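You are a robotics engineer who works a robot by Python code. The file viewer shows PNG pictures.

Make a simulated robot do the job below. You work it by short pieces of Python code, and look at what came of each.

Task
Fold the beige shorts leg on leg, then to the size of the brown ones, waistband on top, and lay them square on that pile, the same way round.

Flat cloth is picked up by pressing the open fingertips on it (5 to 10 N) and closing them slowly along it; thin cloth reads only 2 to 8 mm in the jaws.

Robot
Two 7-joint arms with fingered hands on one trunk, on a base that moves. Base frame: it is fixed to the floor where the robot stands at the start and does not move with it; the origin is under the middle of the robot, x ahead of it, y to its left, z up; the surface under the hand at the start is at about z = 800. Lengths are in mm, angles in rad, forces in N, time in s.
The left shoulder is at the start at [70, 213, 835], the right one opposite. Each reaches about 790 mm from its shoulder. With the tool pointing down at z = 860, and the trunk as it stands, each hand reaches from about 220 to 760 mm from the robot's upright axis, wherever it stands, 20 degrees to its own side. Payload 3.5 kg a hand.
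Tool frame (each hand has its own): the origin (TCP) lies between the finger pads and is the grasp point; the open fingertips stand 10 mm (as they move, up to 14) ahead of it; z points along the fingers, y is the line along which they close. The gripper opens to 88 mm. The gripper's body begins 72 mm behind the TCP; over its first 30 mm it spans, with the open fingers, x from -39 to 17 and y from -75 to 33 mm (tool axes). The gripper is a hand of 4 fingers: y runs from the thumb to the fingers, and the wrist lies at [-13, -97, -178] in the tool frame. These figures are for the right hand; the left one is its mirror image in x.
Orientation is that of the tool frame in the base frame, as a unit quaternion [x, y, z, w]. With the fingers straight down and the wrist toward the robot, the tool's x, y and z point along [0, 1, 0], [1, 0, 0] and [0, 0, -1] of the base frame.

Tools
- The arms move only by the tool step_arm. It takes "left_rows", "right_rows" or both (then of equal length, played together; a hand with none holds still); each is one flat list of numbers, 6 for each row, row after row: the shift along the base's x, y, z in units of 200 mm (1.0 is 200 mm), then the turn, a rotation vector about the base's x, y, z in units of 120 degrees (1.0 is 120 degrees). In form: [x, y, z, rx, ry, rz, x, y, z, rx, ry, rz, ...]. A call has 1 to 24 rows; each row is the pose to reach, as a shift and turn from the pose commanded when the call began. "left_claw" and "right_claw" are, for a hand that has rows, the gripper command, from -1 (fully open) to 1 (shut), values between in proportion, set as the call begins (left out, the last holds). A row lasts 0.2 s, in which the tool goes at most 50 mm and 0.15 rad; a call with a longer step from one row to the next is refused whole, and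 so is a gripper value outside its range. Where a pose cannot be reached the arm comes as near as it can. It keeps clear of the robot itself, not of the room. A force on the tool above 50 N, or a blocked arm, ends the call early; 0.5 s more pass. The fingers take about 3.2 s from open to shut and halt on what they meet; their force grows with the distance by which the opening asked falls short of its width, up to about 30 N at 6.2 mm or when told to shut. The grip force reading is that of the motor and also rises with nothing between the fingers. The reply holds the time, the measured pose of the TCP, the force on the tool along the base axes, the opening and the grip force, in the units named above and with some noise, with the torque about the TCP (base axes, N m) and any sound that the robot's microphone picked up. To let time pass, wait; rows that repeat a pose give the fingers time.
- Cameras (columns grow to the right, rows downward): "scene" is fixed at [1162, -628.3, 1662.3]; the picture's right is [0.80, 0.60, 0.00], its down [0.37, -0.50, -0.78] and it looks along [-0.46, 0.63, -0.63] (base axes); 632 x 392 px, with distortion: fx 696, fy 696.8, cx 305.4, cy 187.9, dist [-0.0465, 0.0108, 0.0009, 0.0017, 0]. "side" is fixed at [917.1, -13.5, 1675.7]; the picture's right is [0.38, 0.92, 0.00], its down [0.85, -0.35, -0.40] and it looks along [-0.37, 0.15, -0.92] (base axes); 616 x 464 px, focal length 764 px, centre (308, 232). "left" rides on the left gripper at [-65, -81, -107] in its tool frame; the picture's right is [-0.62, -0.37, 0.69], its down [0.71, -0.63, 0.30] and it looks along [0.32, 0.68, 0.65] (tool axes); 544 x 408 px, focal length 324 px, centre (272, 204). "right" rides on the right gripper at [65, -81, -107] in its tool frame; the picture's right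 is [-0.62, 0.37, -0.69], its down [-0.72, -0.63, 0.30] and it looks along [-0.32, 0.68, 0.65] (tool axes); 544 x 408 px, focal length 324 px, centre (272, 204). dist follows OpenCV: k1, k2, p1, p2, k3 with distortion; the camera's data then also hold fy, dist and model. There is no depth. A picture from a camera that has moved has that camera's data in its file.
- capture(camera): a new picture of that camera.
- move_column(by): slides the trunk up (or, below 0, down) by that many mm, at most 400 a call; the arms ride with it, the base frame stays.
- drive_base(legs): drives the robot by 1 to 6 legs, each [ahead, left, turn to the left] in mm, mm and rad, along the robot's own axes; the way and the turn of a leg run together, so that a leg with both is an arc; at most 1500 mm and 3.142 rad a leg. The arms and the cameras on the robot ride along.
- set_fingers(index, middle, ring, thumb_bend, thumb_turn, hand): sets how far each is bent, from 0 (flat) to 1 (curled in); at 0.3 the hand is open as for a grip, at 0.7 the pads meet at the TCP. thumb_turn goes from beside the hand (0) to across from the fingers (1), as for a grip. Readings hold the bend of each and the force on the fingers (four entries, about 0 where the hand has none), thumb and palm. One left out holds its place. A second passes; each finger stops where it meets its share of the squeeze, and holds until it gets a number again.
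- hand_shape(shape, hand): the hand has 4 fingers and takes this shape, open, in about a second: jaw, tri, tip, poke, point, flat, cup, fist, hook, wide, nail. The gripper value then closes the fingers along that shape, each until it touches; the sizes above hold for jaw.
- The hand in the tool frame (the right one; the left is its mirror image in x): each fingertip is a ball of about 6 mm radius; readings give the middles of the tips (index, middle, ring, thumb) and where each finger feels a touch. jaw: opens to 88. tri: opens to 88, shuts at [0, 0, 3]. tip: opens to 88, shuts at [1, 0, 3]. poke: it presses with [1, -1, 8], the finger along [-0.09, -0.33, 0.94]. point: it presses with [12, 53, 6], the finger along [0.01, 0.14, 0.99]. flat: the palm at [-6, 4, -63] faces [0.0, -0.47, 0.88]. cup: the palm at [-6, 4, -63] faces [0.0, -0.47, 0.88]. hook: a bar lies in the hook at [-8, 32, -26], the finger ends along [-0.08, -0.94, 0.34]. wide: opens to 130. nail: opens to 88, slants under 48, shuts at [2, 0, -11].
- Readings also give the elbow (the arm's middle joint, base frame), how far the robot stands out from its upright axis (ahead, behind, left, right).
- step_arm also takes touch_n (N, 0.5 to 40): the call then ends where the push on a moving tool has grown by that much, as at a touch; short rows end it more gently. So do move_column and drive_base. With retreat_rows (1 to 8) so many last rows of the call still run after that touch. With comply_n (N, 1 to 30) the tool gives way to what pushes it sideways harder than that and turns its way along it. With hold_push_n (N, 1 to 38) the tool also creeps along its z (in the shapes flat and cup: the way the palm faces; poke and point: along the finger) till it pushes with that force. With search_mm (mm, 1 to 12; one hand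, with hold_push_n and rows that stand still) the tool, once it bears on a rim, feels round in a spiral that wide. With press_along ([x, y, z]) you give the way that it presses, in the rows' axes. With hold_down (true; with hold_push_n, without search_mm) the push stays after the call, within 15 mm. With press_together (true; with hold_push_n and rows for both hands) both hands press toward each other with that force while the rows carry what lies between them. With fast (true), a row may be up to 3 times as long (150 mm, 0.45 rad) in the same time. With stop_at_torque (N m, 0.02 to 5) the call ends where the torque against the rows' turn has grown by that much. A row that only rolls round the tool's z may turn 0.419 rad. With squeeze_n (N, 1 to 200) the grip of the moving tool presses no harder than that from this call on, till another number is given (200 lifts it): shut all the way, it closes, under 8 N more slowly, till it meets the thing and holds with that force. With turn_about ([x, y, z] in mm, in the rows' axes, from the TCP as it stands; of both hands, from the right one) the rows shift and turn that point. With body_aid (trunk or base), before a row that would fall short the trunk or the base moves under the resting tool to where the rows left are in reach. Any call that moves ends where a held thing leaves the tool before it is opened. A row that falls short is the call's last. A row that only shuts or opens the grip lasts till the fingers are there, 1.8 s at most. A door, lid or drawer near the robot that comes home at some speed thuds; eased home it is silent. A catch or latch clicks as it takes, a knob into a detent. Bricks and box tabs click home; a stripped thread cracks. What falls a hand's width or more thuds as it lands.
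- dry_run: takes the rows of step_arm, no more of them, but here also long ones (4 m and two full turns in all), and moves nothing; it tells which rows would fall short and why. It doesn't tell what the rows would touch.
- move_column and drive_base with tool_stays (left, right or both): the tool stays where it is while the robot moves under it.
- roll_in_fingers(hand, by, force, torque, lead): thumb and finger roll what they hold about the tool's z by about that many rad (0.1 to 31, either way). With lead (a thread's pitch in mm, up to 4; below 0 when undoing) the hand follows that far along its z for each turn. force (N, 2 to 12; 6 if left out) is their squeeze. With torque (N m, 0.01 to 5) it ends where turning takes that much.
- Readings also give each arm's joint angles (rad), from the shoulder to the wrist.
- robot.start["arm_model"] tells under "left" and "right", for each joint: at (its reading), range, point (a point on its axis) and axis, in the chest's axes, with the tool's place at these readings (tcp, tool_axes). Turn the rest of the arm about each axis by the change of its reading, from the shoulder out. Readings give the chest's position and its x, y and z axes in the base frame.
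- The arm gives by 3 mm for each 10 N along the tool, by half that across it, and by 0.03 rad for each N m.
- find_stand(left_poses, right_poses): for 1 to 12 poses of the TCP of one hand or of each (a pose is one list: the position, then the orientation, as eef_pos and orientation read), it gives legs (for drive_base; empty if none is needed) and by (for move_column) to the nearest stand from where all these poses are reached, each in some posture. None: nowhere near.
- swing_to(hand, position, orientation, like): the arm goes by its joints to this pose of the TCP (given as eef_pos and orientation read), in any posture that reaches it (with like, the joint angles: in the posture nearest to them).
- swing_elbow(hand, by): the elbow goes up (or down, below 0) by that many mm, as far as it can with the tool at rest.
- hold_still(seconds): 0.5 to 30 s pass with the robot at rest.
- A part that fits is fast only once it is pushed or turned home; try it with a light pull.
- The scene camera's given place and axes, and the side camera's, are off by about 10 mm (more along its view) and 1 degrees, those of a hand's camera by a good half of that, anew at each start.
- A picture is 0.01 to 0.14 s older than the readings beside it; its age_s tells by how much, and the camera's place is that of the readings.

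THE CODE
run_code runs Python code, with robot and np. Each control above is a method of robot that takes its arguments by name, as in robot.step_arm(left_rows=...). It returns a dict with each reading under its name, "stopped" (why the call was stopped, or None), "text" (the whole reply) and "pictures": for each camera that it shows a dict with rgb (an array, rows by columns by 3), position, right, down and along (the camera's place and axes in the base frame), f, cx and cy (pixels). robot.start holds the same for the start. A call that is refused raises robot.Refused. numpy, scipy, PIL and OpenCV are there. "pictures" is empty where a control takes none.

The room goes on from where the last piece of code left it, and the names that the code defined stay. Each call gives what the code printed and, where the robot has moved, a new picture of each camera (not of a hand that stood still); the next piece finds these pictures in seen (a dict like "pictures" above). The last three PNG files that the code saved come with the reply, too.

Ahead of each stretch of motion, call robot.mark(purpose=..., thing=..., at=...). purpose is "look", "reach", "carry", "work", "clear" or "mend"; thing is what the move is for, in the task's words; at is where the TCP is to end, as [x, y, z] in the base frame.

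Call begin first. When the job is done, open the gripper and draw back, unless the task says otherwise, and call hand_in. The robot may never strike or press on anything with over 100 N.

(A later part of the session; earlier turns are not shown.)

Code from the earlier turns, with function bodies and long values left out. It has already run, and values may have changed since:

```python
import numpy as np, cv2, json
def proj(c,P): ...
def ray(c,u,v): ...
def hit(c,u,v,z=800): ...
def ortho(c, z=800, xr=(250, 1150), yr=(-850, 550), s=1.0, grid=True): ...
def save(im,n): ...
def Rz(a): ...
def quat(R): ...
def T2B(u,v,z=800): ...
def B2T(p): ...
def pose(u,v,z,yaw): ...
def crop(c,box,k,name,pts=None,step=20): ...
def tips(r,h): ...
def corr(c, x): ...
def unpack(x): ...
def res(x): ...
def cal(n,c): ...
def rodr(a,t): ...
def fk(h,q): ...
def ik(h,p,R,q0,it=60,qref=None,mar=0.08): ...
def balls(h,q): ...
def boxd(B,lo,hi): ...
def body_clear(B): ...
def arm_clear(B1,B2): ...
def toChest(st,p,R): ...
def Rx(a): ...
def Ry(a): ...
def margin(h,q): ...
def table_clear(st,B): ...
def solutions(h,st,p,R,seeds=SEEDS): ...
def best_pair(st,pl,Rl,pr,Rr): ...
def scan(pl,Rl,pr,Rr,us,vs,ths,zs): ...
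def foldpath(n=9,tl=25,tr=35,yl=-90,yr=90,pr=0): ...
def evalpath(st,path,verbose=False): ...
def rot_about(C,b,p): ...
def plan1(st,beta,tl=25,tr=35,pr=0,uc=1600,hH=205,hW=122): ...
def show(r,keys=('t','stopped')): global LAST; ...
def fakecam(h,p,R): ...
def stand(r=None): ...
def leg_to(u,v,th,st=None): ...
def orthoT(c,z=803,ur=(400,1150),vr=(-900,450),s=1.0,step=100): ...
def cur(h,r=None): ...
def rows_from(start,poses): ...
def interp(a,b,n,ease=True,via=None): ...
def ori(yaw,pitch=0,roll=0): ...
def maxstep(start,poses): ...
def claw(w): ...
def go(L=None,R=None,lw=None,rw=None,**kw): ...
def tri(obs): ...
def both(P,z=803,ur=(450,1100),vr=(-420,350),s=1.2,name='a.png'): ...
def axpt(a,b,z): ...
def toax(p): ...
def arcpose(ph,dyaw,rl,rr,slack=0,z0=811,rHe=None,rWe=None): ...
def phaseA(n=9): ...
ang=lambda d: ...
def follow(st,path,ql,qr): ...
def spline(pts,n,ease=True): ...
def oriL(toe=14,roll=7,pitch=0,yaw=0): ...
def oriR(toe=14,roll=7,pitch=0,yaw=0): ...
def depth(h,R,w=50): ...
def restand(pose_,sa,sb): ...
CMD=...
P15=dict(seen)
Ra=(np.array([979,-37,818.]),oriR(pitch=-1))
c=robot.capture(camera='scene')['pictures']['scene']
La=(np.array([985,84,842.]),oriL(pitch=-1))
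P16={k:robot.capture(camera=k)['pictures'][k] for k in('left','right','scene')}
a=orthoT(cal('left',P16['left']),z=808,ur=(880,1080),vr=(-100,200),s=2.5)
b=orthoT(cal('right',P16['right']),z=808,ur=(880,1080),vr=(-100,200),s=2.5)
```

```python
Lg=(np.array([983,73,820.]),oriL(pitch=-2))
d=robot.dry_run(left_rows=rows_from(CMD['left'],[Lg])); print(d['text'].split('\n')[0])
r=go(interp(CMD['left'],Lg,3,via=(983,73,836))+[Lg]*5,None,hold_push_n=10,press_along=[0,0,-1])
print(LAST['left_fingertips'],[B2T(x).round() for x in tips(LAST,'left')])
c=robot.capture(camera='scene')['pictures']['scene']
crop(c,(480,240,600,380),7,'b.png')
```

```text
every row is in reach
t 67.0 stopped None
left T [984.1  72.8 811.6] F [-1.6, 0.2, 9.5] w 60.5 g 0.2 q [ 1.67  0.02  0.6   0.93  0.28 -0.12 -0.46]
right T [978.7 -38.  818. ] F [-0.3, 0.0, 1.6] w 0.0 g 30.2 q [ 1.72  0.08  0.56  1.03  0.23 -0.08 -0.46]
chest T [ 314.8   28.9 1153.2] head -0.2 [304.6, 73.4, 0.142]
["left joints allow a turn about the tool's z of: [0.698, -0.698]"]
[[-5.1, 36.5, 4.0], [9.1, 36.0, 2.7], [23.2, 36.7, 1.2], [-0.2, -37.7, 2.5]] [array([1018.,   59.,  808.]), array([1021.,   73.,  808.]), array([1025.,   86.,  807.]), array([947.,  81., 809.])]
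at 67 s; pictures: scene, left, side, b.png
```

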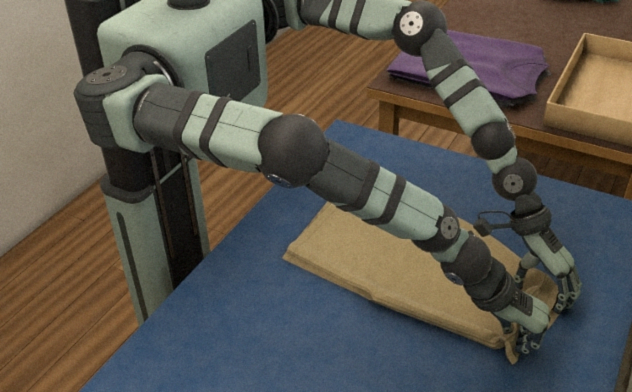

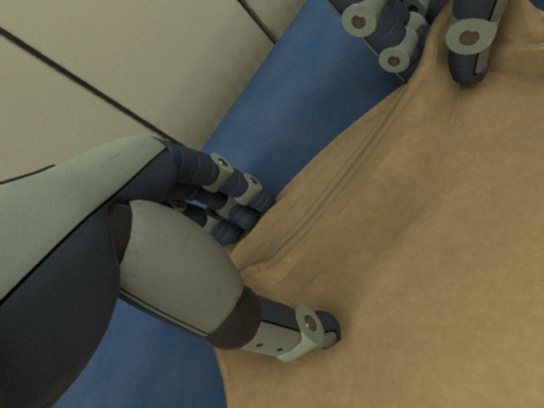

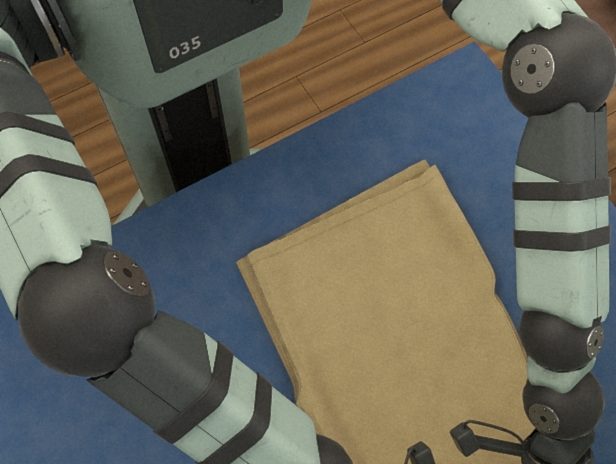

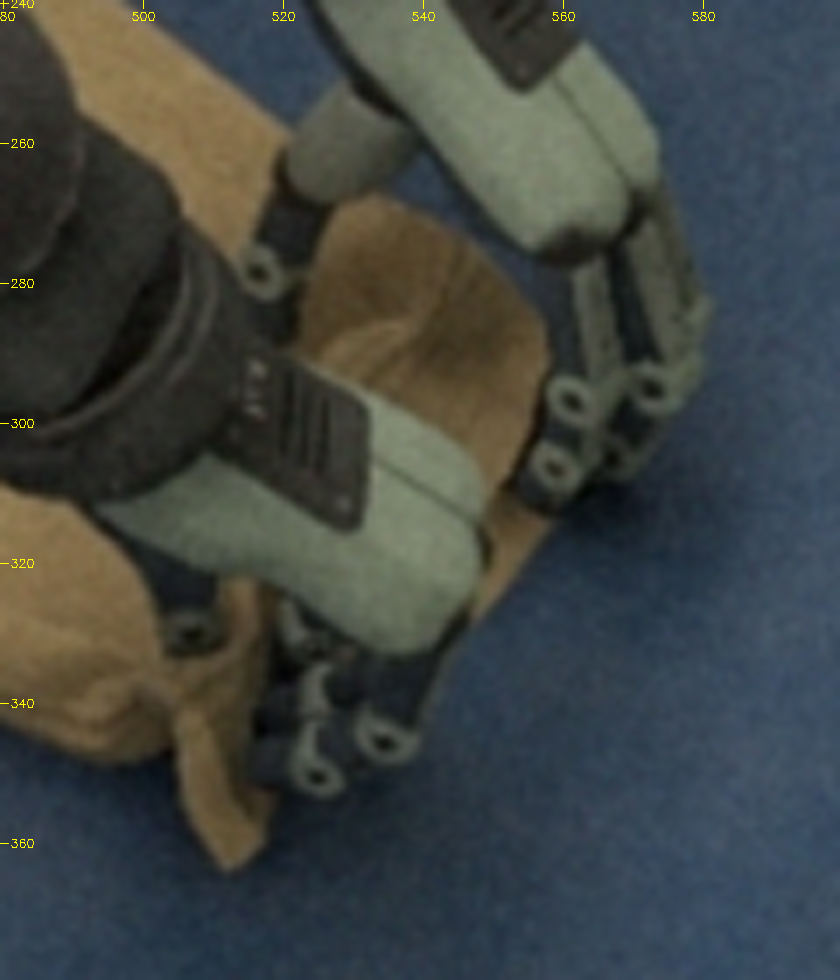

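```python
r=go([CMD['left']]*2,None,lw=0,hold_push_n=10,press_along=[0,0,-1])
print(r['left_fingertips'],r['right_fingertips'])
c=robot.capture(camera='scene')['pictures']['scene']
crop(c,(480,240,600,380),7,'b.png')
```

```text
t 70.9 stopped None
left T [983.3  71.4 812.2] F [-2.1, -2.0, 11.2] w 0.0 g 30.2 q [ 1.66  0.02  0.6   0.92  0.28 -0.13 -0.46]
right T [979.1 -38.1 818.8] F [-0.2, 1.3, 1.8] w 0.0 g 29.8 q [ 1.72  0.08  0.56  1.03  0.23 -0.08 -0.46]
chest T [ 314.5   28.6 1153.3] head -0.2 [304.6, 73.4, 0.142]
["left joints allow a turn about the tool's z of: [0.698, -0.698]"]
[[-5.9, -4.0, 1.1], [8.5, -4.1, 2.2], [22.5, -1.3, -0.8], [-0.4, -19.9, 1.7]] [[5.2, 0.0, 2.9], [-9.3, -0.9, 3.7], [-24.4, -1.2, -0.6], [3.0, -16.5, 1.4]]
at 71 s; pictures: scene, left, side, b.png
```

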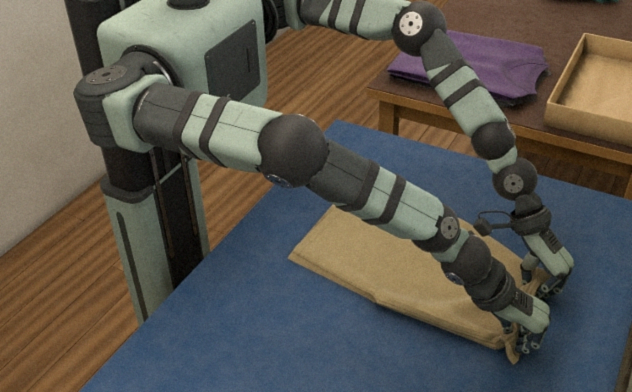

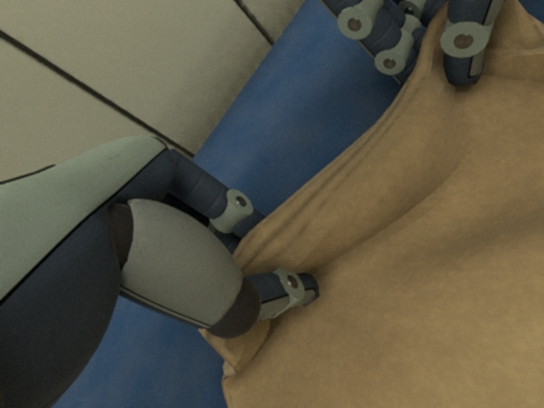

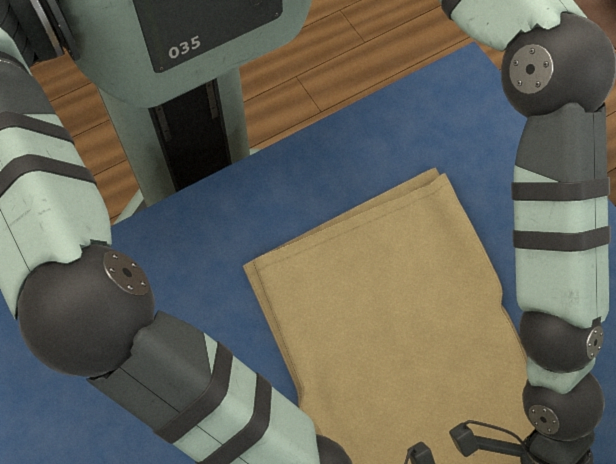

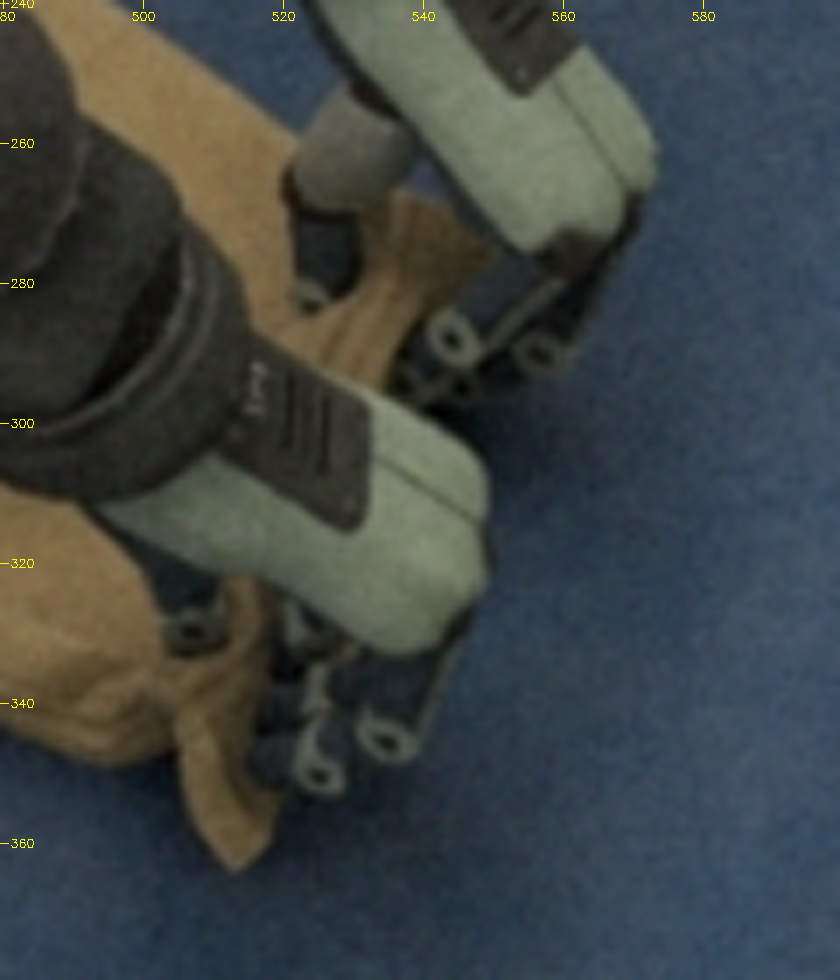

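```python
P17=dict(seen)
robot.mark(purpose='work',thing='fold the beige shorts to the size of the brown ones, waistband on top',at=T2B(575,-35,830).tolist())
La=(np.array([950,71,912.]),oriL(pitch=-1)); Ra=(np.array([946,-37,912.]),oriR(pitch=-1))
r=go(interp(CMD['left'],La,6,via=(976,71,866)),interp(CMD['right'],Ra,6,via=(972,-37,866)))
print(r['left_fingertips'],r['right_fingertips'])
P18={k:robot.capture(camera=k)['pictures'][k] for k in('side','scene')}
crop(P18['scene'],(420,200,600,370),6,'b.png')
both(P18,z=805,vr=(-200,350),s=1.4,name='a.png')
```

```text
t 72.8 stopped None
left T [949.9  72.3 905.1] F [0.0, -1.8, -1.2] w 0.0 g 30.2 q [ 1.99  0.13  0.64  1.35  0.37 -0.04 -0.37]
right T [947.1 -37.9 911.7] F [-0.2, 1.3, 0.0] w 0.0 g 29.8 q [ 2.02  0.18  0.63  1.39  0.35 -0.04 -0.41]
chest T [ 317.1   28.8 1152.5] head -0.2 [304.6, 73.4, 0.142]
["left joints allow a turn about the tool's z of: [1.222, -1.047]", "right joints allow a turn about the tool's z of: [1.222, -1.222]"]
[[-5.2, -3.1, 1.7], [8.5, -4.1, 2.2], [22.5, -1.3, -0.8], [-0.9, -18.1, 2.0]] [[5.2, 0.0, 2.9], [-9.3, -0.9, 3.7], [-24.4, -1.2, -0.6], [3.0, -16.5, 1.4]]
at 73 s; pictures: scene, right, left, side, b.png, a.png
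```

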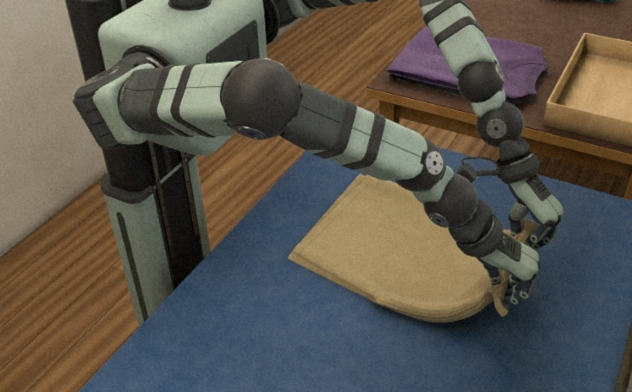

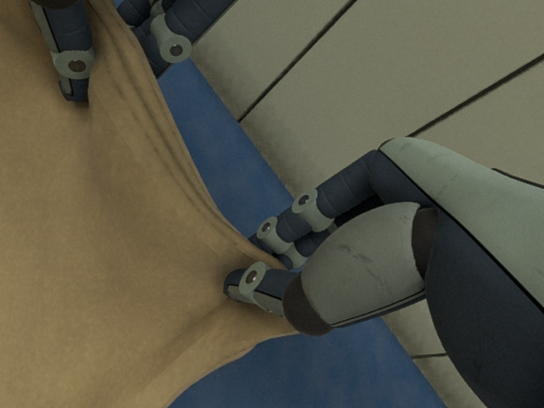

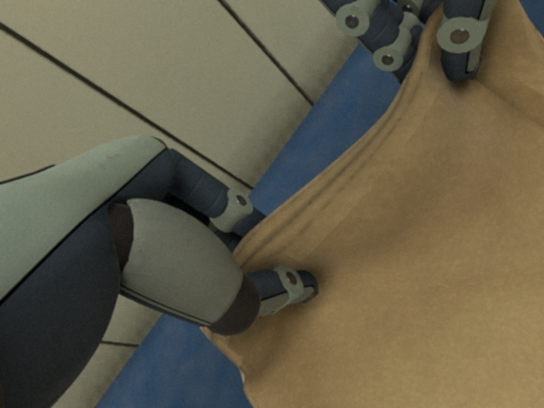

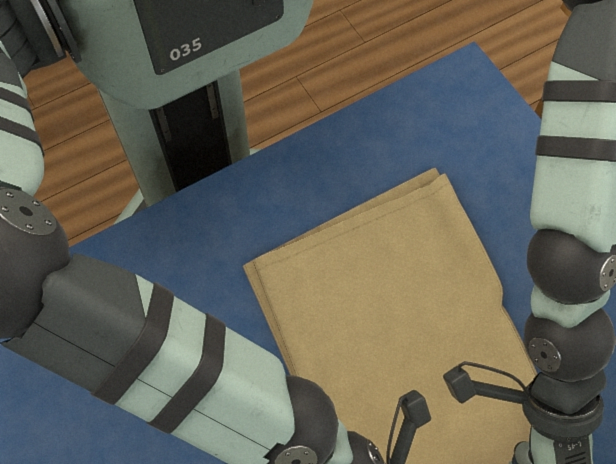

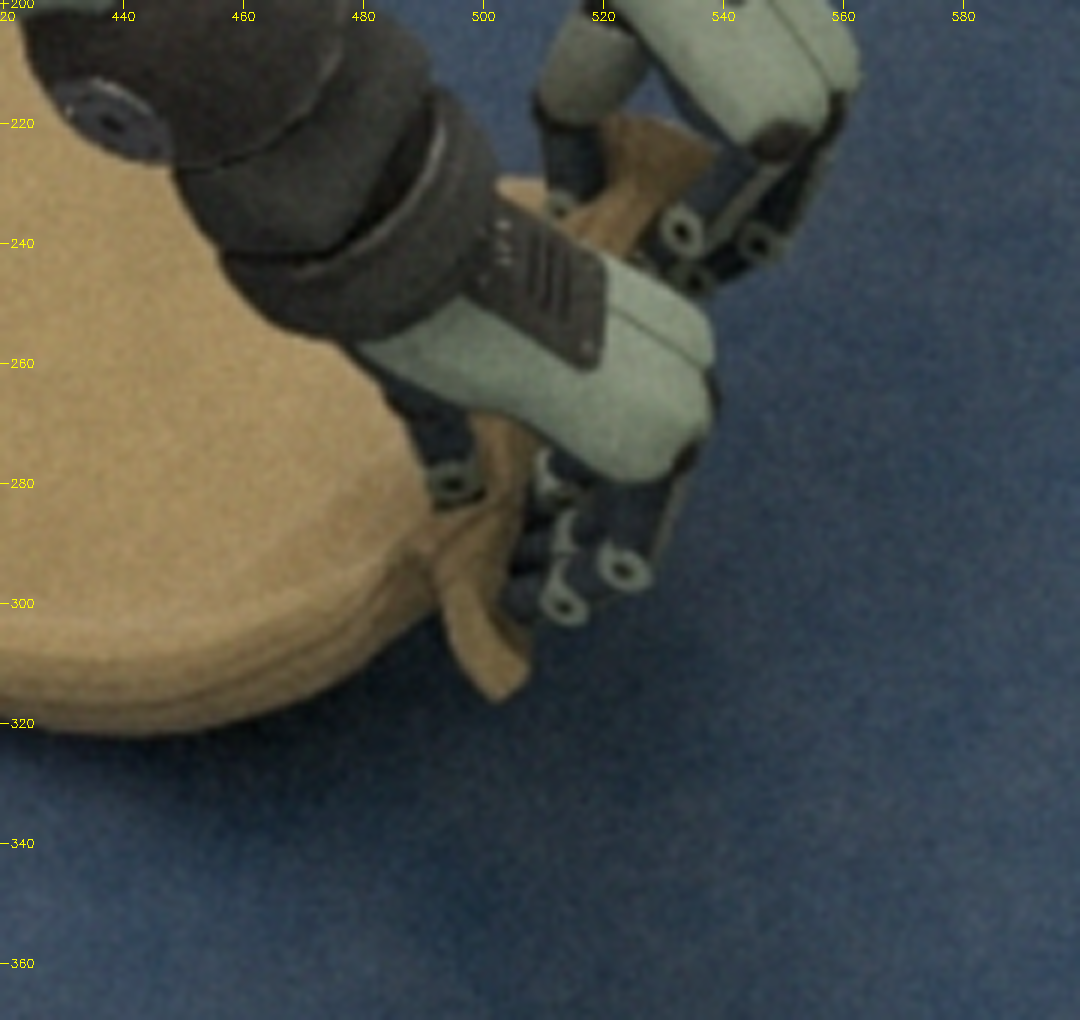

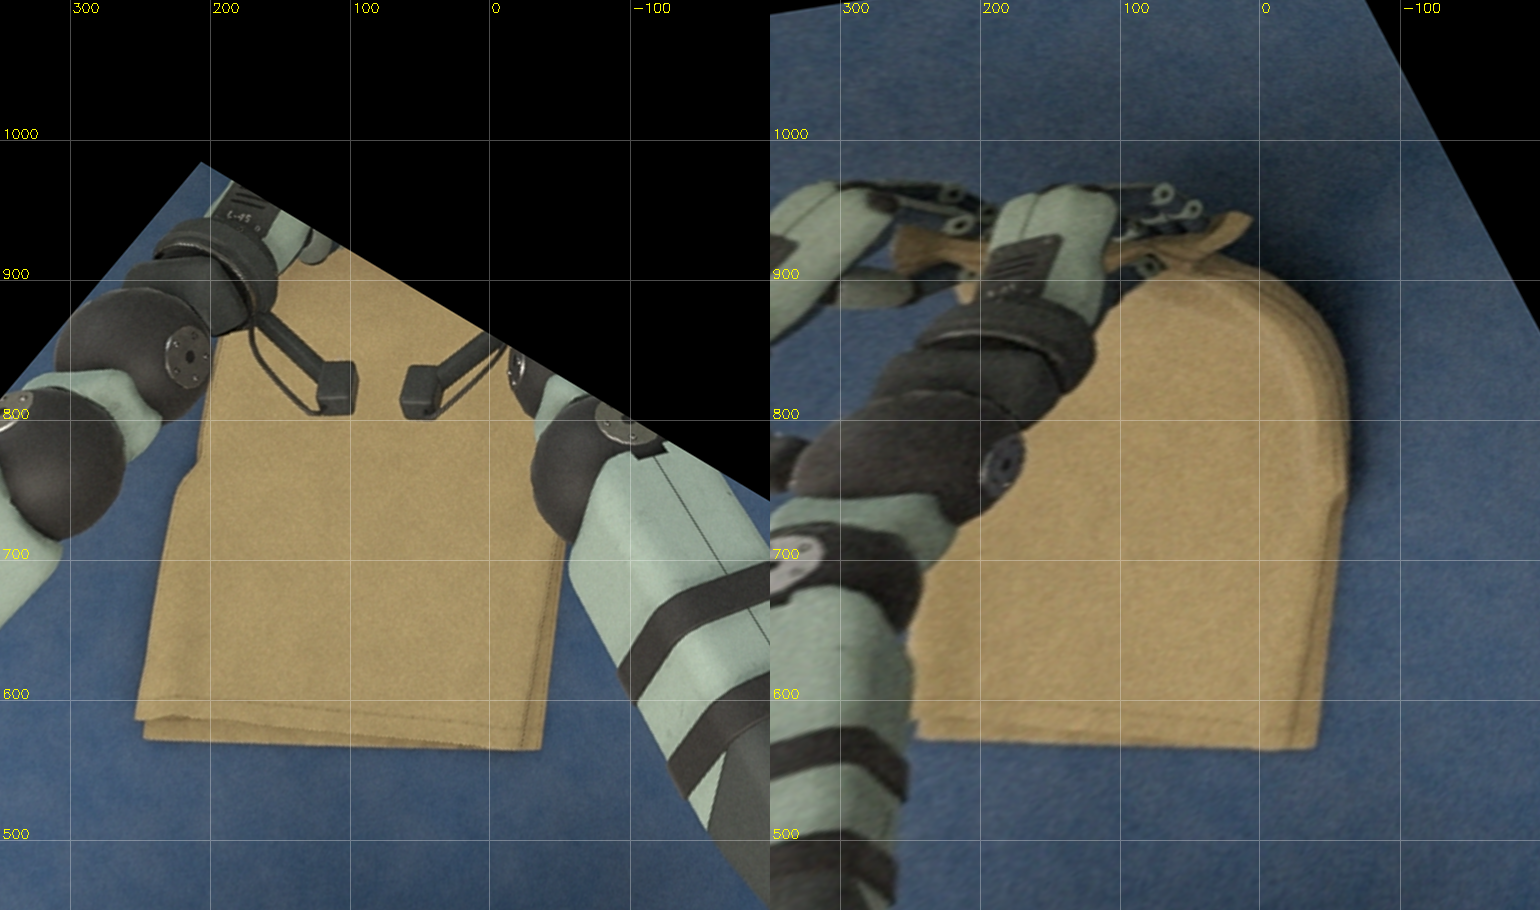

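```python
La=(np.array([876,75,972.]),oriL(pitch=0)); Ra=(np.array([874,-34,972.]),oriR(pitch=0))
CMD['left']=cur('left')
r=go(interp(CMD['left'],La,6,via=(920,73,950)),interp(CMD['right'],Ra,6,via=(918,-36,950)))
r=robot.drive_base(legs=[[-130,4,0]]); show(r)
CMD={'left':cur('left'),'right':cur('right')}
Lb=(np.array([638,82,878.]),oriL(pitch=8)); Rb=(np.array([635,-27,878.]),oriR(pitch=8))
r=go(interp(CMD['left'],Lb,8),interp(CMD['right'],Rb,8))
```

```text
t 74.5 stopped None
left T [875.8  75.2 972.1] F [0.2, -3.2, -1.6] w 0.0 g 30.1 q [ 2.26  0.26  0.71  1.78  0.48  0.09 -0.26]
right T [874.4 -34.7 971.9] F [-0.5, 2.7, 0.4] w 0.0 g 30.0 q [ 2.28  0.29  0.68  1.8   0.45  0.07 -0.29]
chest T [ 316.6   28.8 1152.9] head -0.2 [304.7, 73.4, 0.142]
["left joints allow a turn about the tool's z of: [2.269, -1.396]", "right joints allow a turn about the tool's z of: [1.396, -2.269]"]
t 76.3 stopped None
left T [744.9  81.  973.4] F [0.3, -2.7, -1.8] w 0.0 g 29.9 q [ 2.26  0.26  0.71  1.78  0.48  0.09 -0.26]
right T [744.2 -28.5 973.5] F [-0.5, 2.0, 0.6] w 0.0 g 30.1 q [ 2.28  0.29  0.68  1.8   0.45  0.07 -0.29]
chest T [ 185.4   32.8 1153. ] head 0.0 [176.9, 56.7, 0.15]
t 78.4 stopped None
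left T [638.7  81.9 876.4] F [0.4, -1.7, -1.3] w 0.0 g 30.1 q [ 2.12  0.18  0.64  2.22  0.51  0.78 -0.05]
right T [636.1 -26.9 877. ] F [0.1, 1.7, 0.4] w 0.0 g 30.1 q [ 2.13  0.22  0.61  2.24  0.46  0.78 -0.11]
chest T [ 186.9   32.8 1152.9] head 0.0 [176.9, 56.7, 0.15]
["left joints allow a turn about the tool's z of: [3.142, -1.222]", "right joints allow a turn about the tool's z of: [0.0, 0.0]"]
at 78 s; pictures: scene, right, left, side
```

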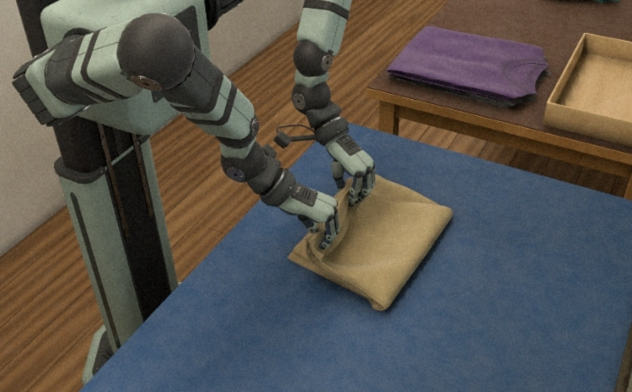

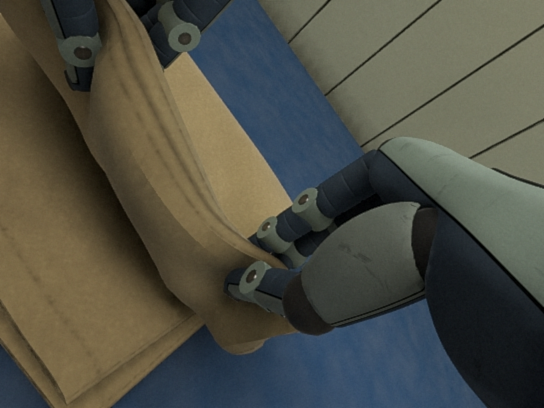

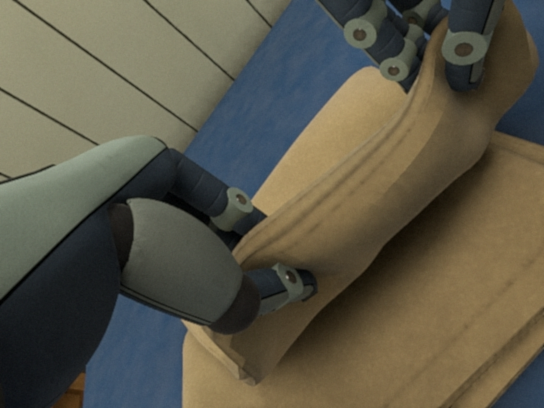

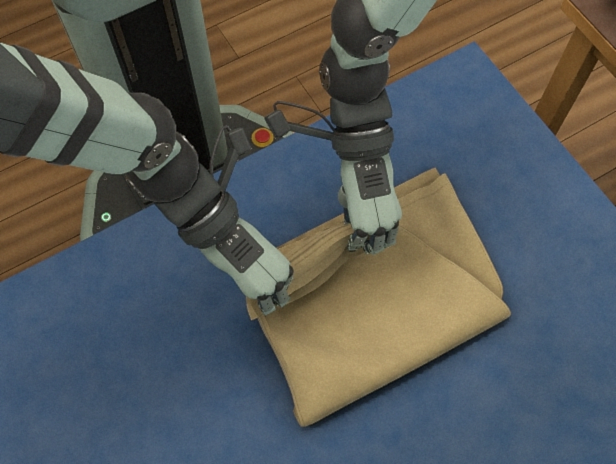

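```python
P19=dict(seen)
both(P19,z=812,ur=(430,900),vr=(-150,320),s=1.9,name='a.png')
crop(P19['scene'],(270,130,500,340),5,'b.png')
```

```text
at 78 s; pictures: a.png, b.png
```

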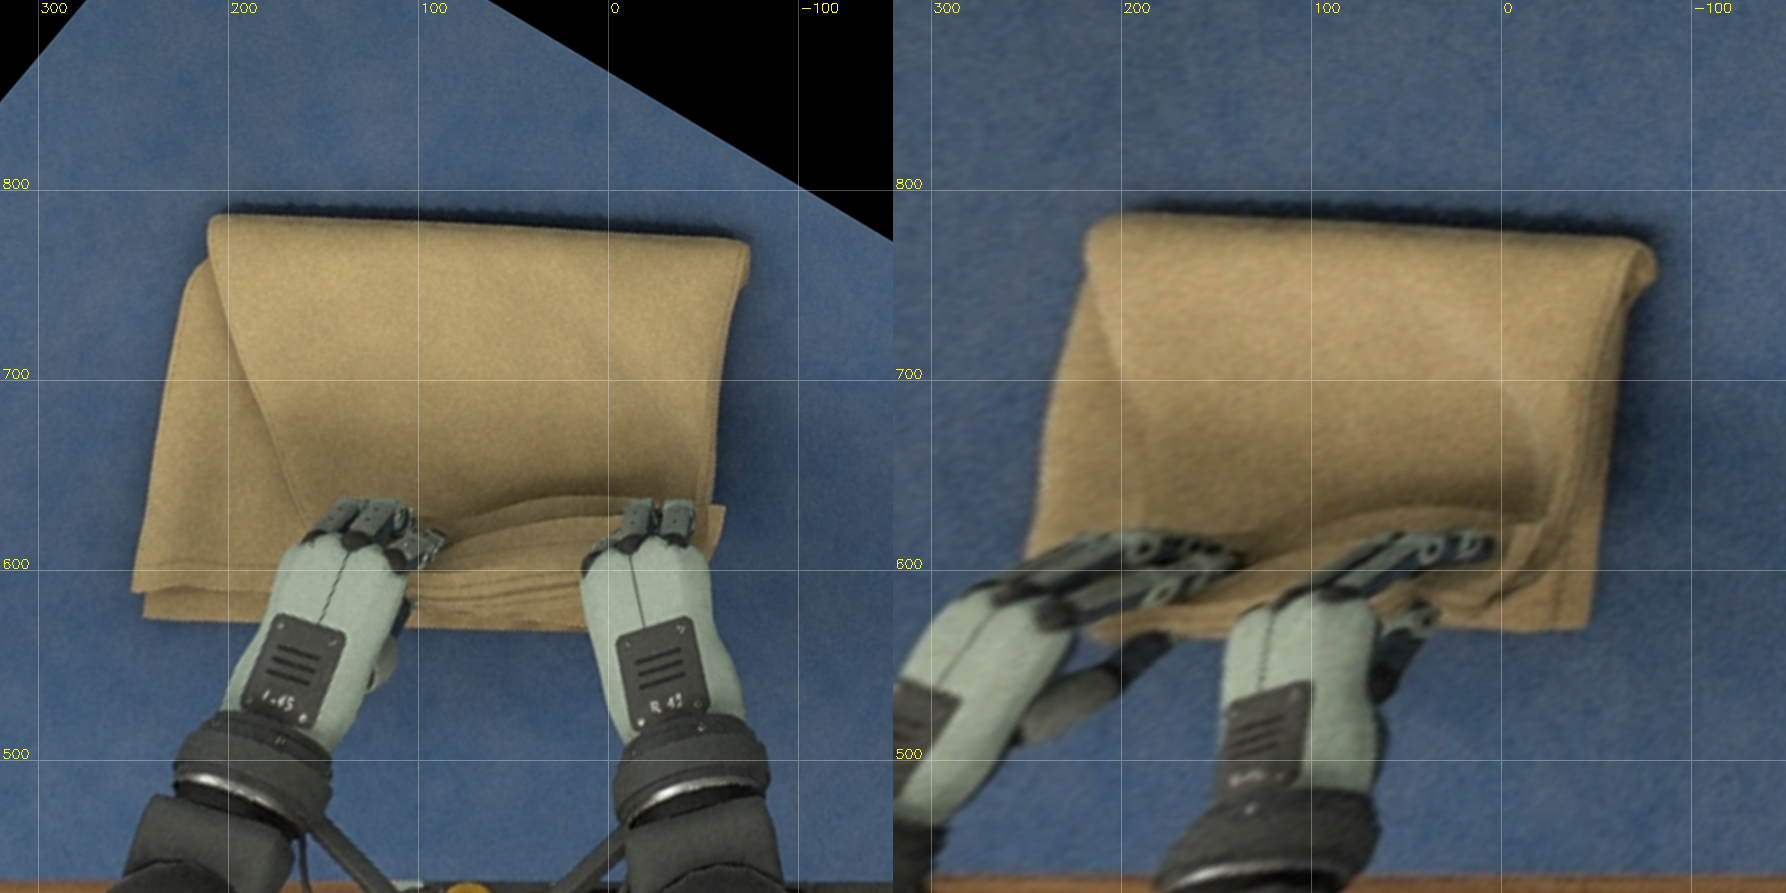

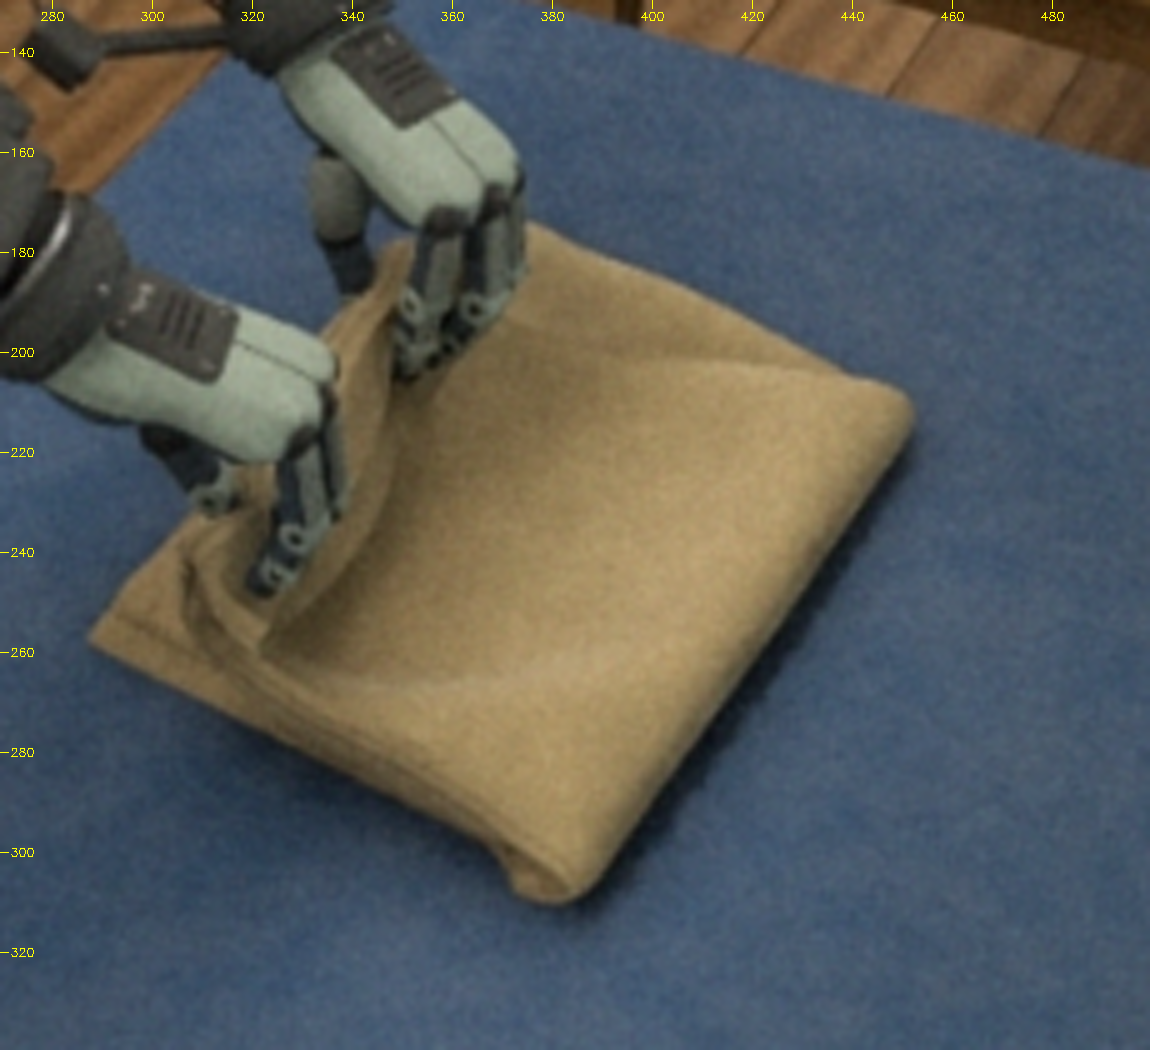

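```python
Lb=(np.array([585,82,832.]),oriL(pitch=8)); Rb=(np.array([584,-27,832.]),oriR(pitch=8))
r=go(interp(CMD['left'],Lb,5),interp(CMD['right'],Rb,5))
P20={k:robot.capture(camera=k)['pictures'][k] for k in('side','scene')}
both(P20,z=812,ur=(430,900),vr=(-150,320),s=1.9,name='a.png')
```

```text
t 79.9 stopped None
left T [586.7  82.1 831.7] F [1.2, -2.0, -0.7] w 0.0 g 29.9 q [1.95 0.08 0.64 2.3  0.66 1.03 0.15]
right T [585.5 -26.5 831.9] F [-0.1, 1.5, 1.4] w 0.0 g 29.9 q [1.96 0.13 0.6  2.32 0.56 1.04 0.03]
chest T [ 186.8   32.6 1152.8] head 0.0 [176.9, 56.7, 0.15]
["left joints allow a turn about the tool's z of: [0.0, 0.0]", "right joints allow a turn about the tool's z of: [0.0, 0.0]"]
at 80 s; pictures: scene, right, left, side, a.png
```

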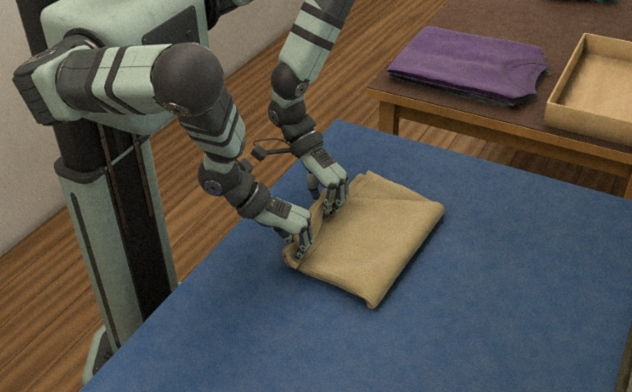

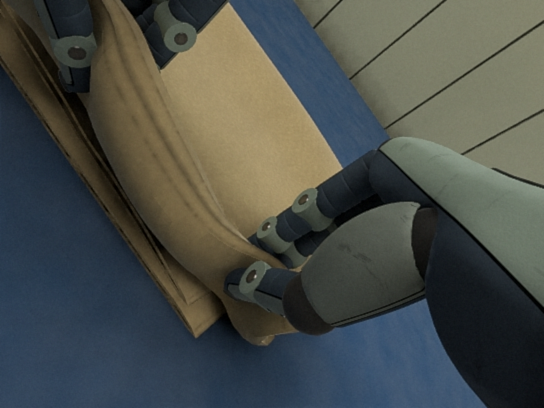

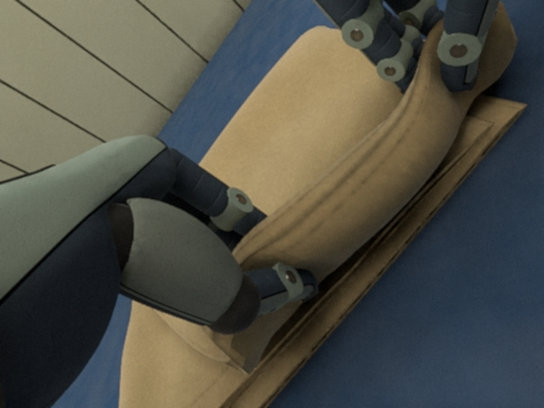

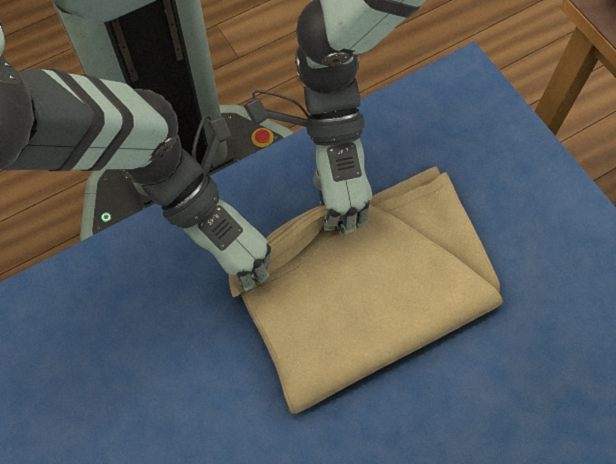

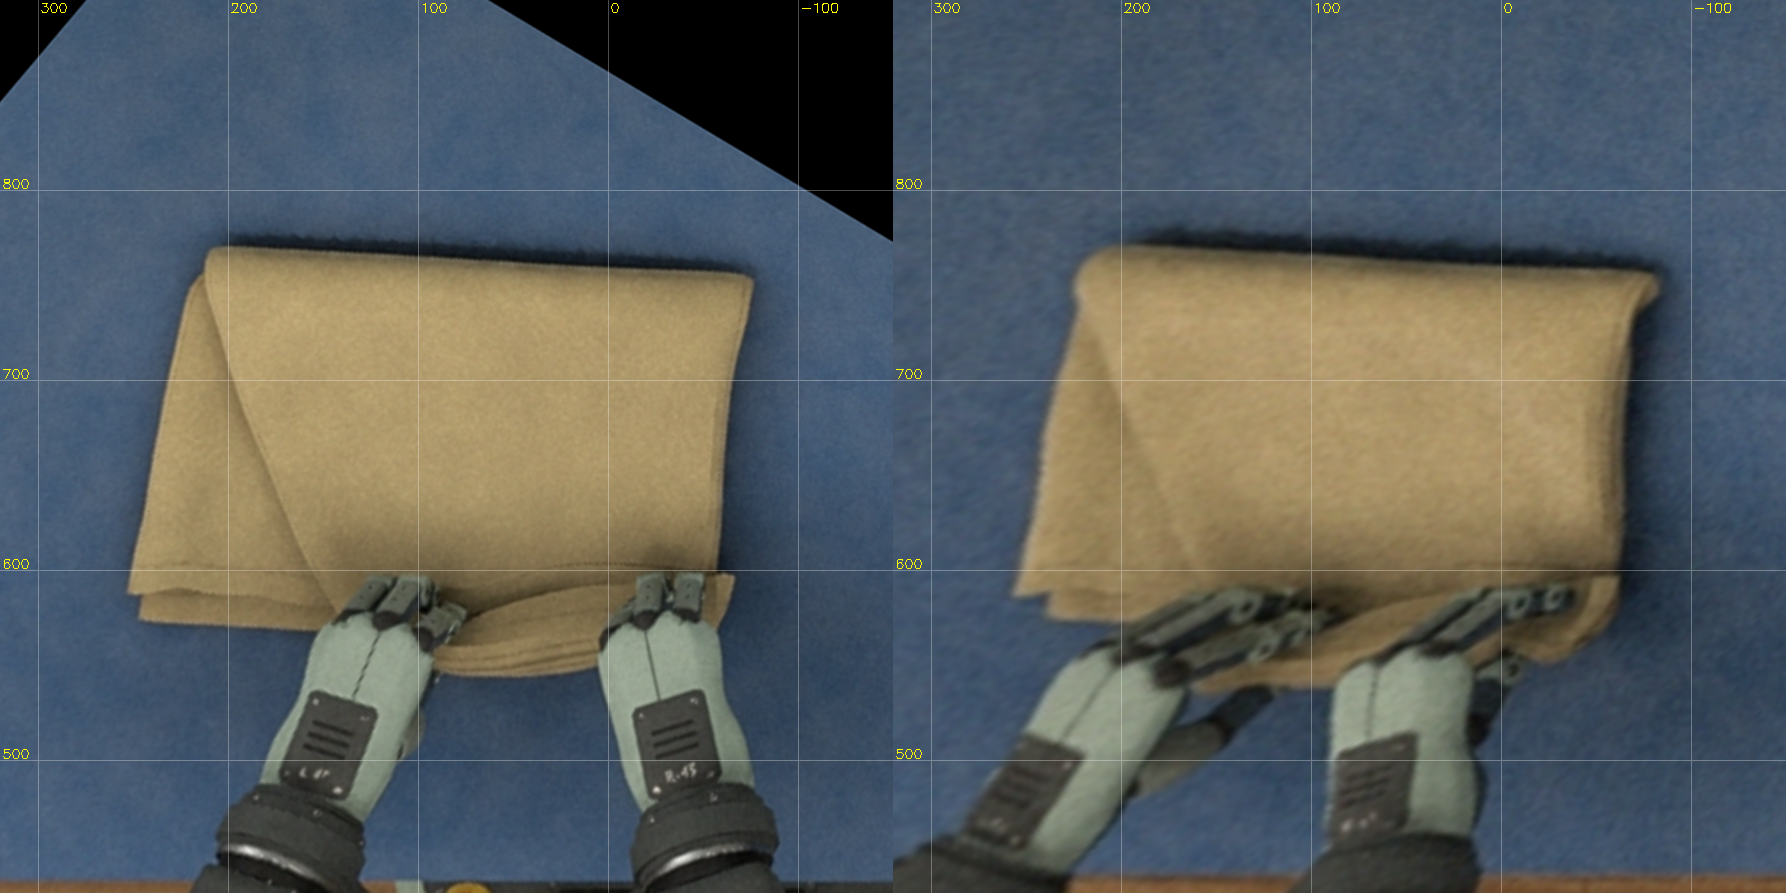

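```python
Lb=(np.array([583,82,831.]),oriL(pitch=5)); Rb=(np.array([583,-27,831.]),oriR(pitch=5))
r=go([Lb],[Rb],lw=40,rw=40)
P21={k:robot.capture(camera=k)['pictures'][k] for k in('side','scene','left','right')}
Lc=(np.array([515,86,828.]),oriL(pitch=-12)); Rc=(np.array([515,-27,828.]),oriR(pitch=-12))
a=interp(CMD['left'],Lc,7); b=interp(CMD['right'],Rc,7)
d=robot.dry_run(left_rows=rows_from(CMD['left'],a),right_rows=rows_from(CMD['right'],b)); print(d['text'].split('\n')[0:2])
crop(P21['scene'],(260,150,460,320),5,'b.png')
```

```text
t 81.3 stopped None
left T [584.3  82.3 830.5] F [-0.4, -0.8, -0.3] w 39.6 g 0.2 q [1.98 0.11 0.63 2.3  0.58 0.95 0.06]
right T [584.6 -25.5 830.2] F [0.2, -0.3, 0.2] w 40.0 g 0.0 q [1.98 0.14 0.6  2.31 0.53 0.96 0.01]
chest T [ 186.7   32.6 1152.8] head 0.0 [176.8, 56.7, 0.15]
["left joints allow a turn about the tool's z of: [0.0, 0.0]", "right joints allow a turn about the tool's z of: [0.0, 0.0]"]
['every row is in reach', 'left fingertips at the last pose, as now bent (base frame): [[522.0, 154.0, 820.0], [523.0, 168.0, 818.0], [525.0, 182.0, 819.0], [471.0, 164.0, 829.0]]']
at 81 s; pictures: scene, right, left, side, b.png
```

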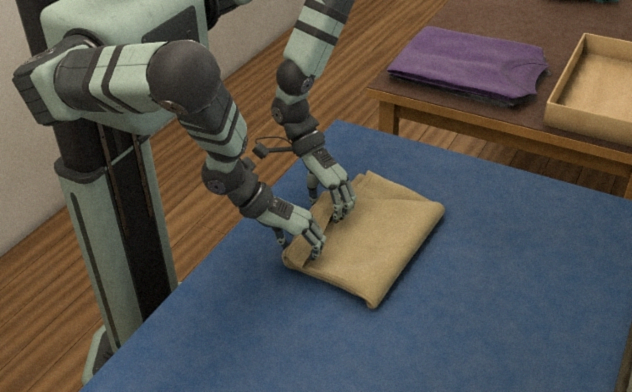

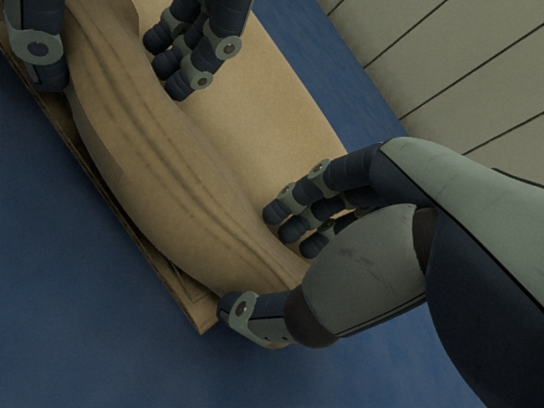

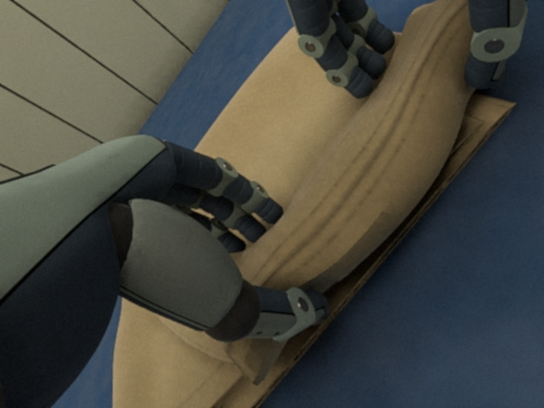

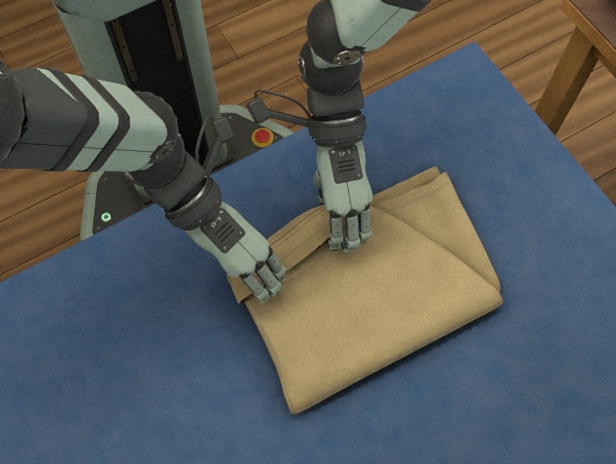

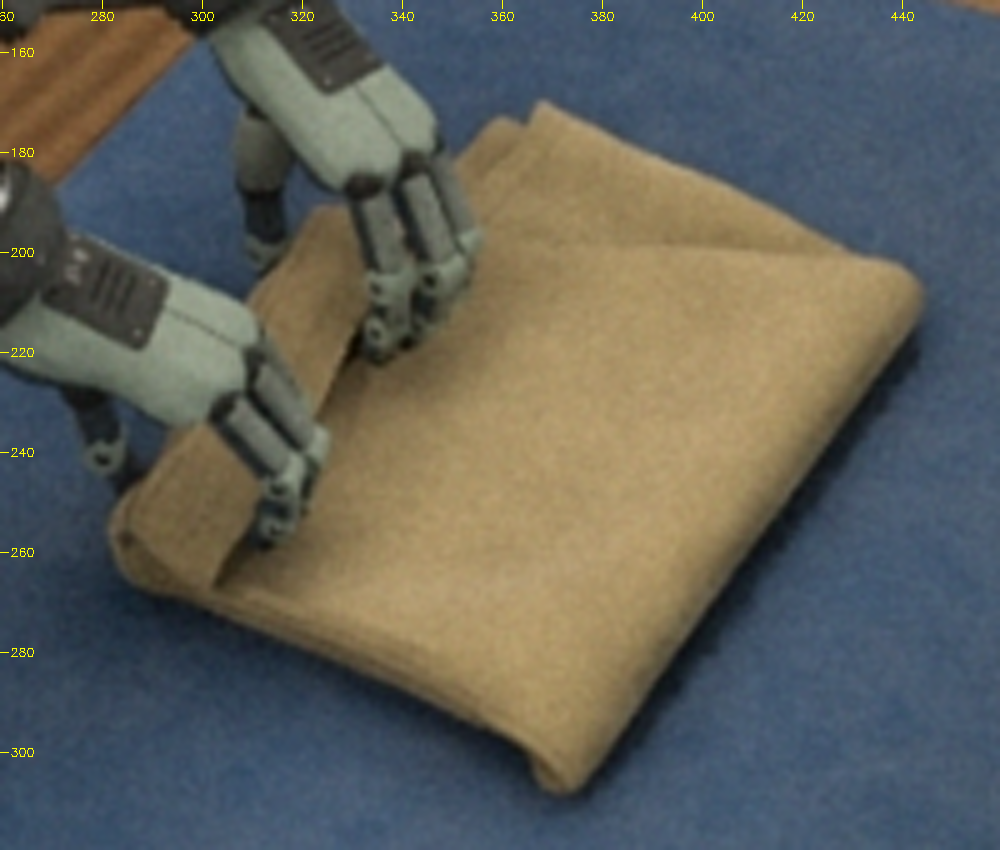

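```python
Lc=(np.array([497,87,832.]),oriL(pitch=-13)); Rc=(np.array([497,-27,832.]),oriR(pitch=-13))
a=interp(CMD['left'],Lc,9); b=interp(CMD['right'],Rc,9)
d=robot.dry_run(left_rows=rows_from(CMD['left'],a),right_rows=rows_from(CMD['right'],b)); print(d['text'].split('\n')[0:2])
robot.mark(purpose='work',thing='smooth out the waistband of the beige shorts',at=T2B(*Rc[0]).tolist())
if 'every row' in d['text']:
    r=go(a,b,lw=76,rw=76)
    P22={k:robot.capture(camera=k)['pictures'][k] for k in('side','scene')}
    crop(P22['scene'],(230,150,460,320),5,'b.png')
```

```text
['every row is in reach', 'left fingertips at the last pose, as now bent (base frame): [[504.0, 152.0, 824.0], [505.0, 167.0, 821.0], [507.0, 180.0, 823.0], [453.0, 162.0, 834.0]]']
t 83.5 stopped None
left T [497.9  87.2 831.5] F [0.4, -0.7, 0.5] w 77.8 g 0.0 q [2.04 0.13 0.69 2.45 0.6  0.7  0.21]
right T [498.  -25.6 831.9] F [0.3, 0.0, 0.4] w 76.7 g 0.1 q [2.05 0.14 0.66 2.45 0.57 0.7  0.19]
chest T [ 186.4   32.6 1152.8] head 0.0 [176.9, 56.7, 0.15]
["left joints allow a turn about the tool's z of: [0.0, -1.222]", "right joints allow a turn about the tool's z of: [1.222, 0.0]"]
at 84 s; pictures: scene, right, left, side, b.png
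```

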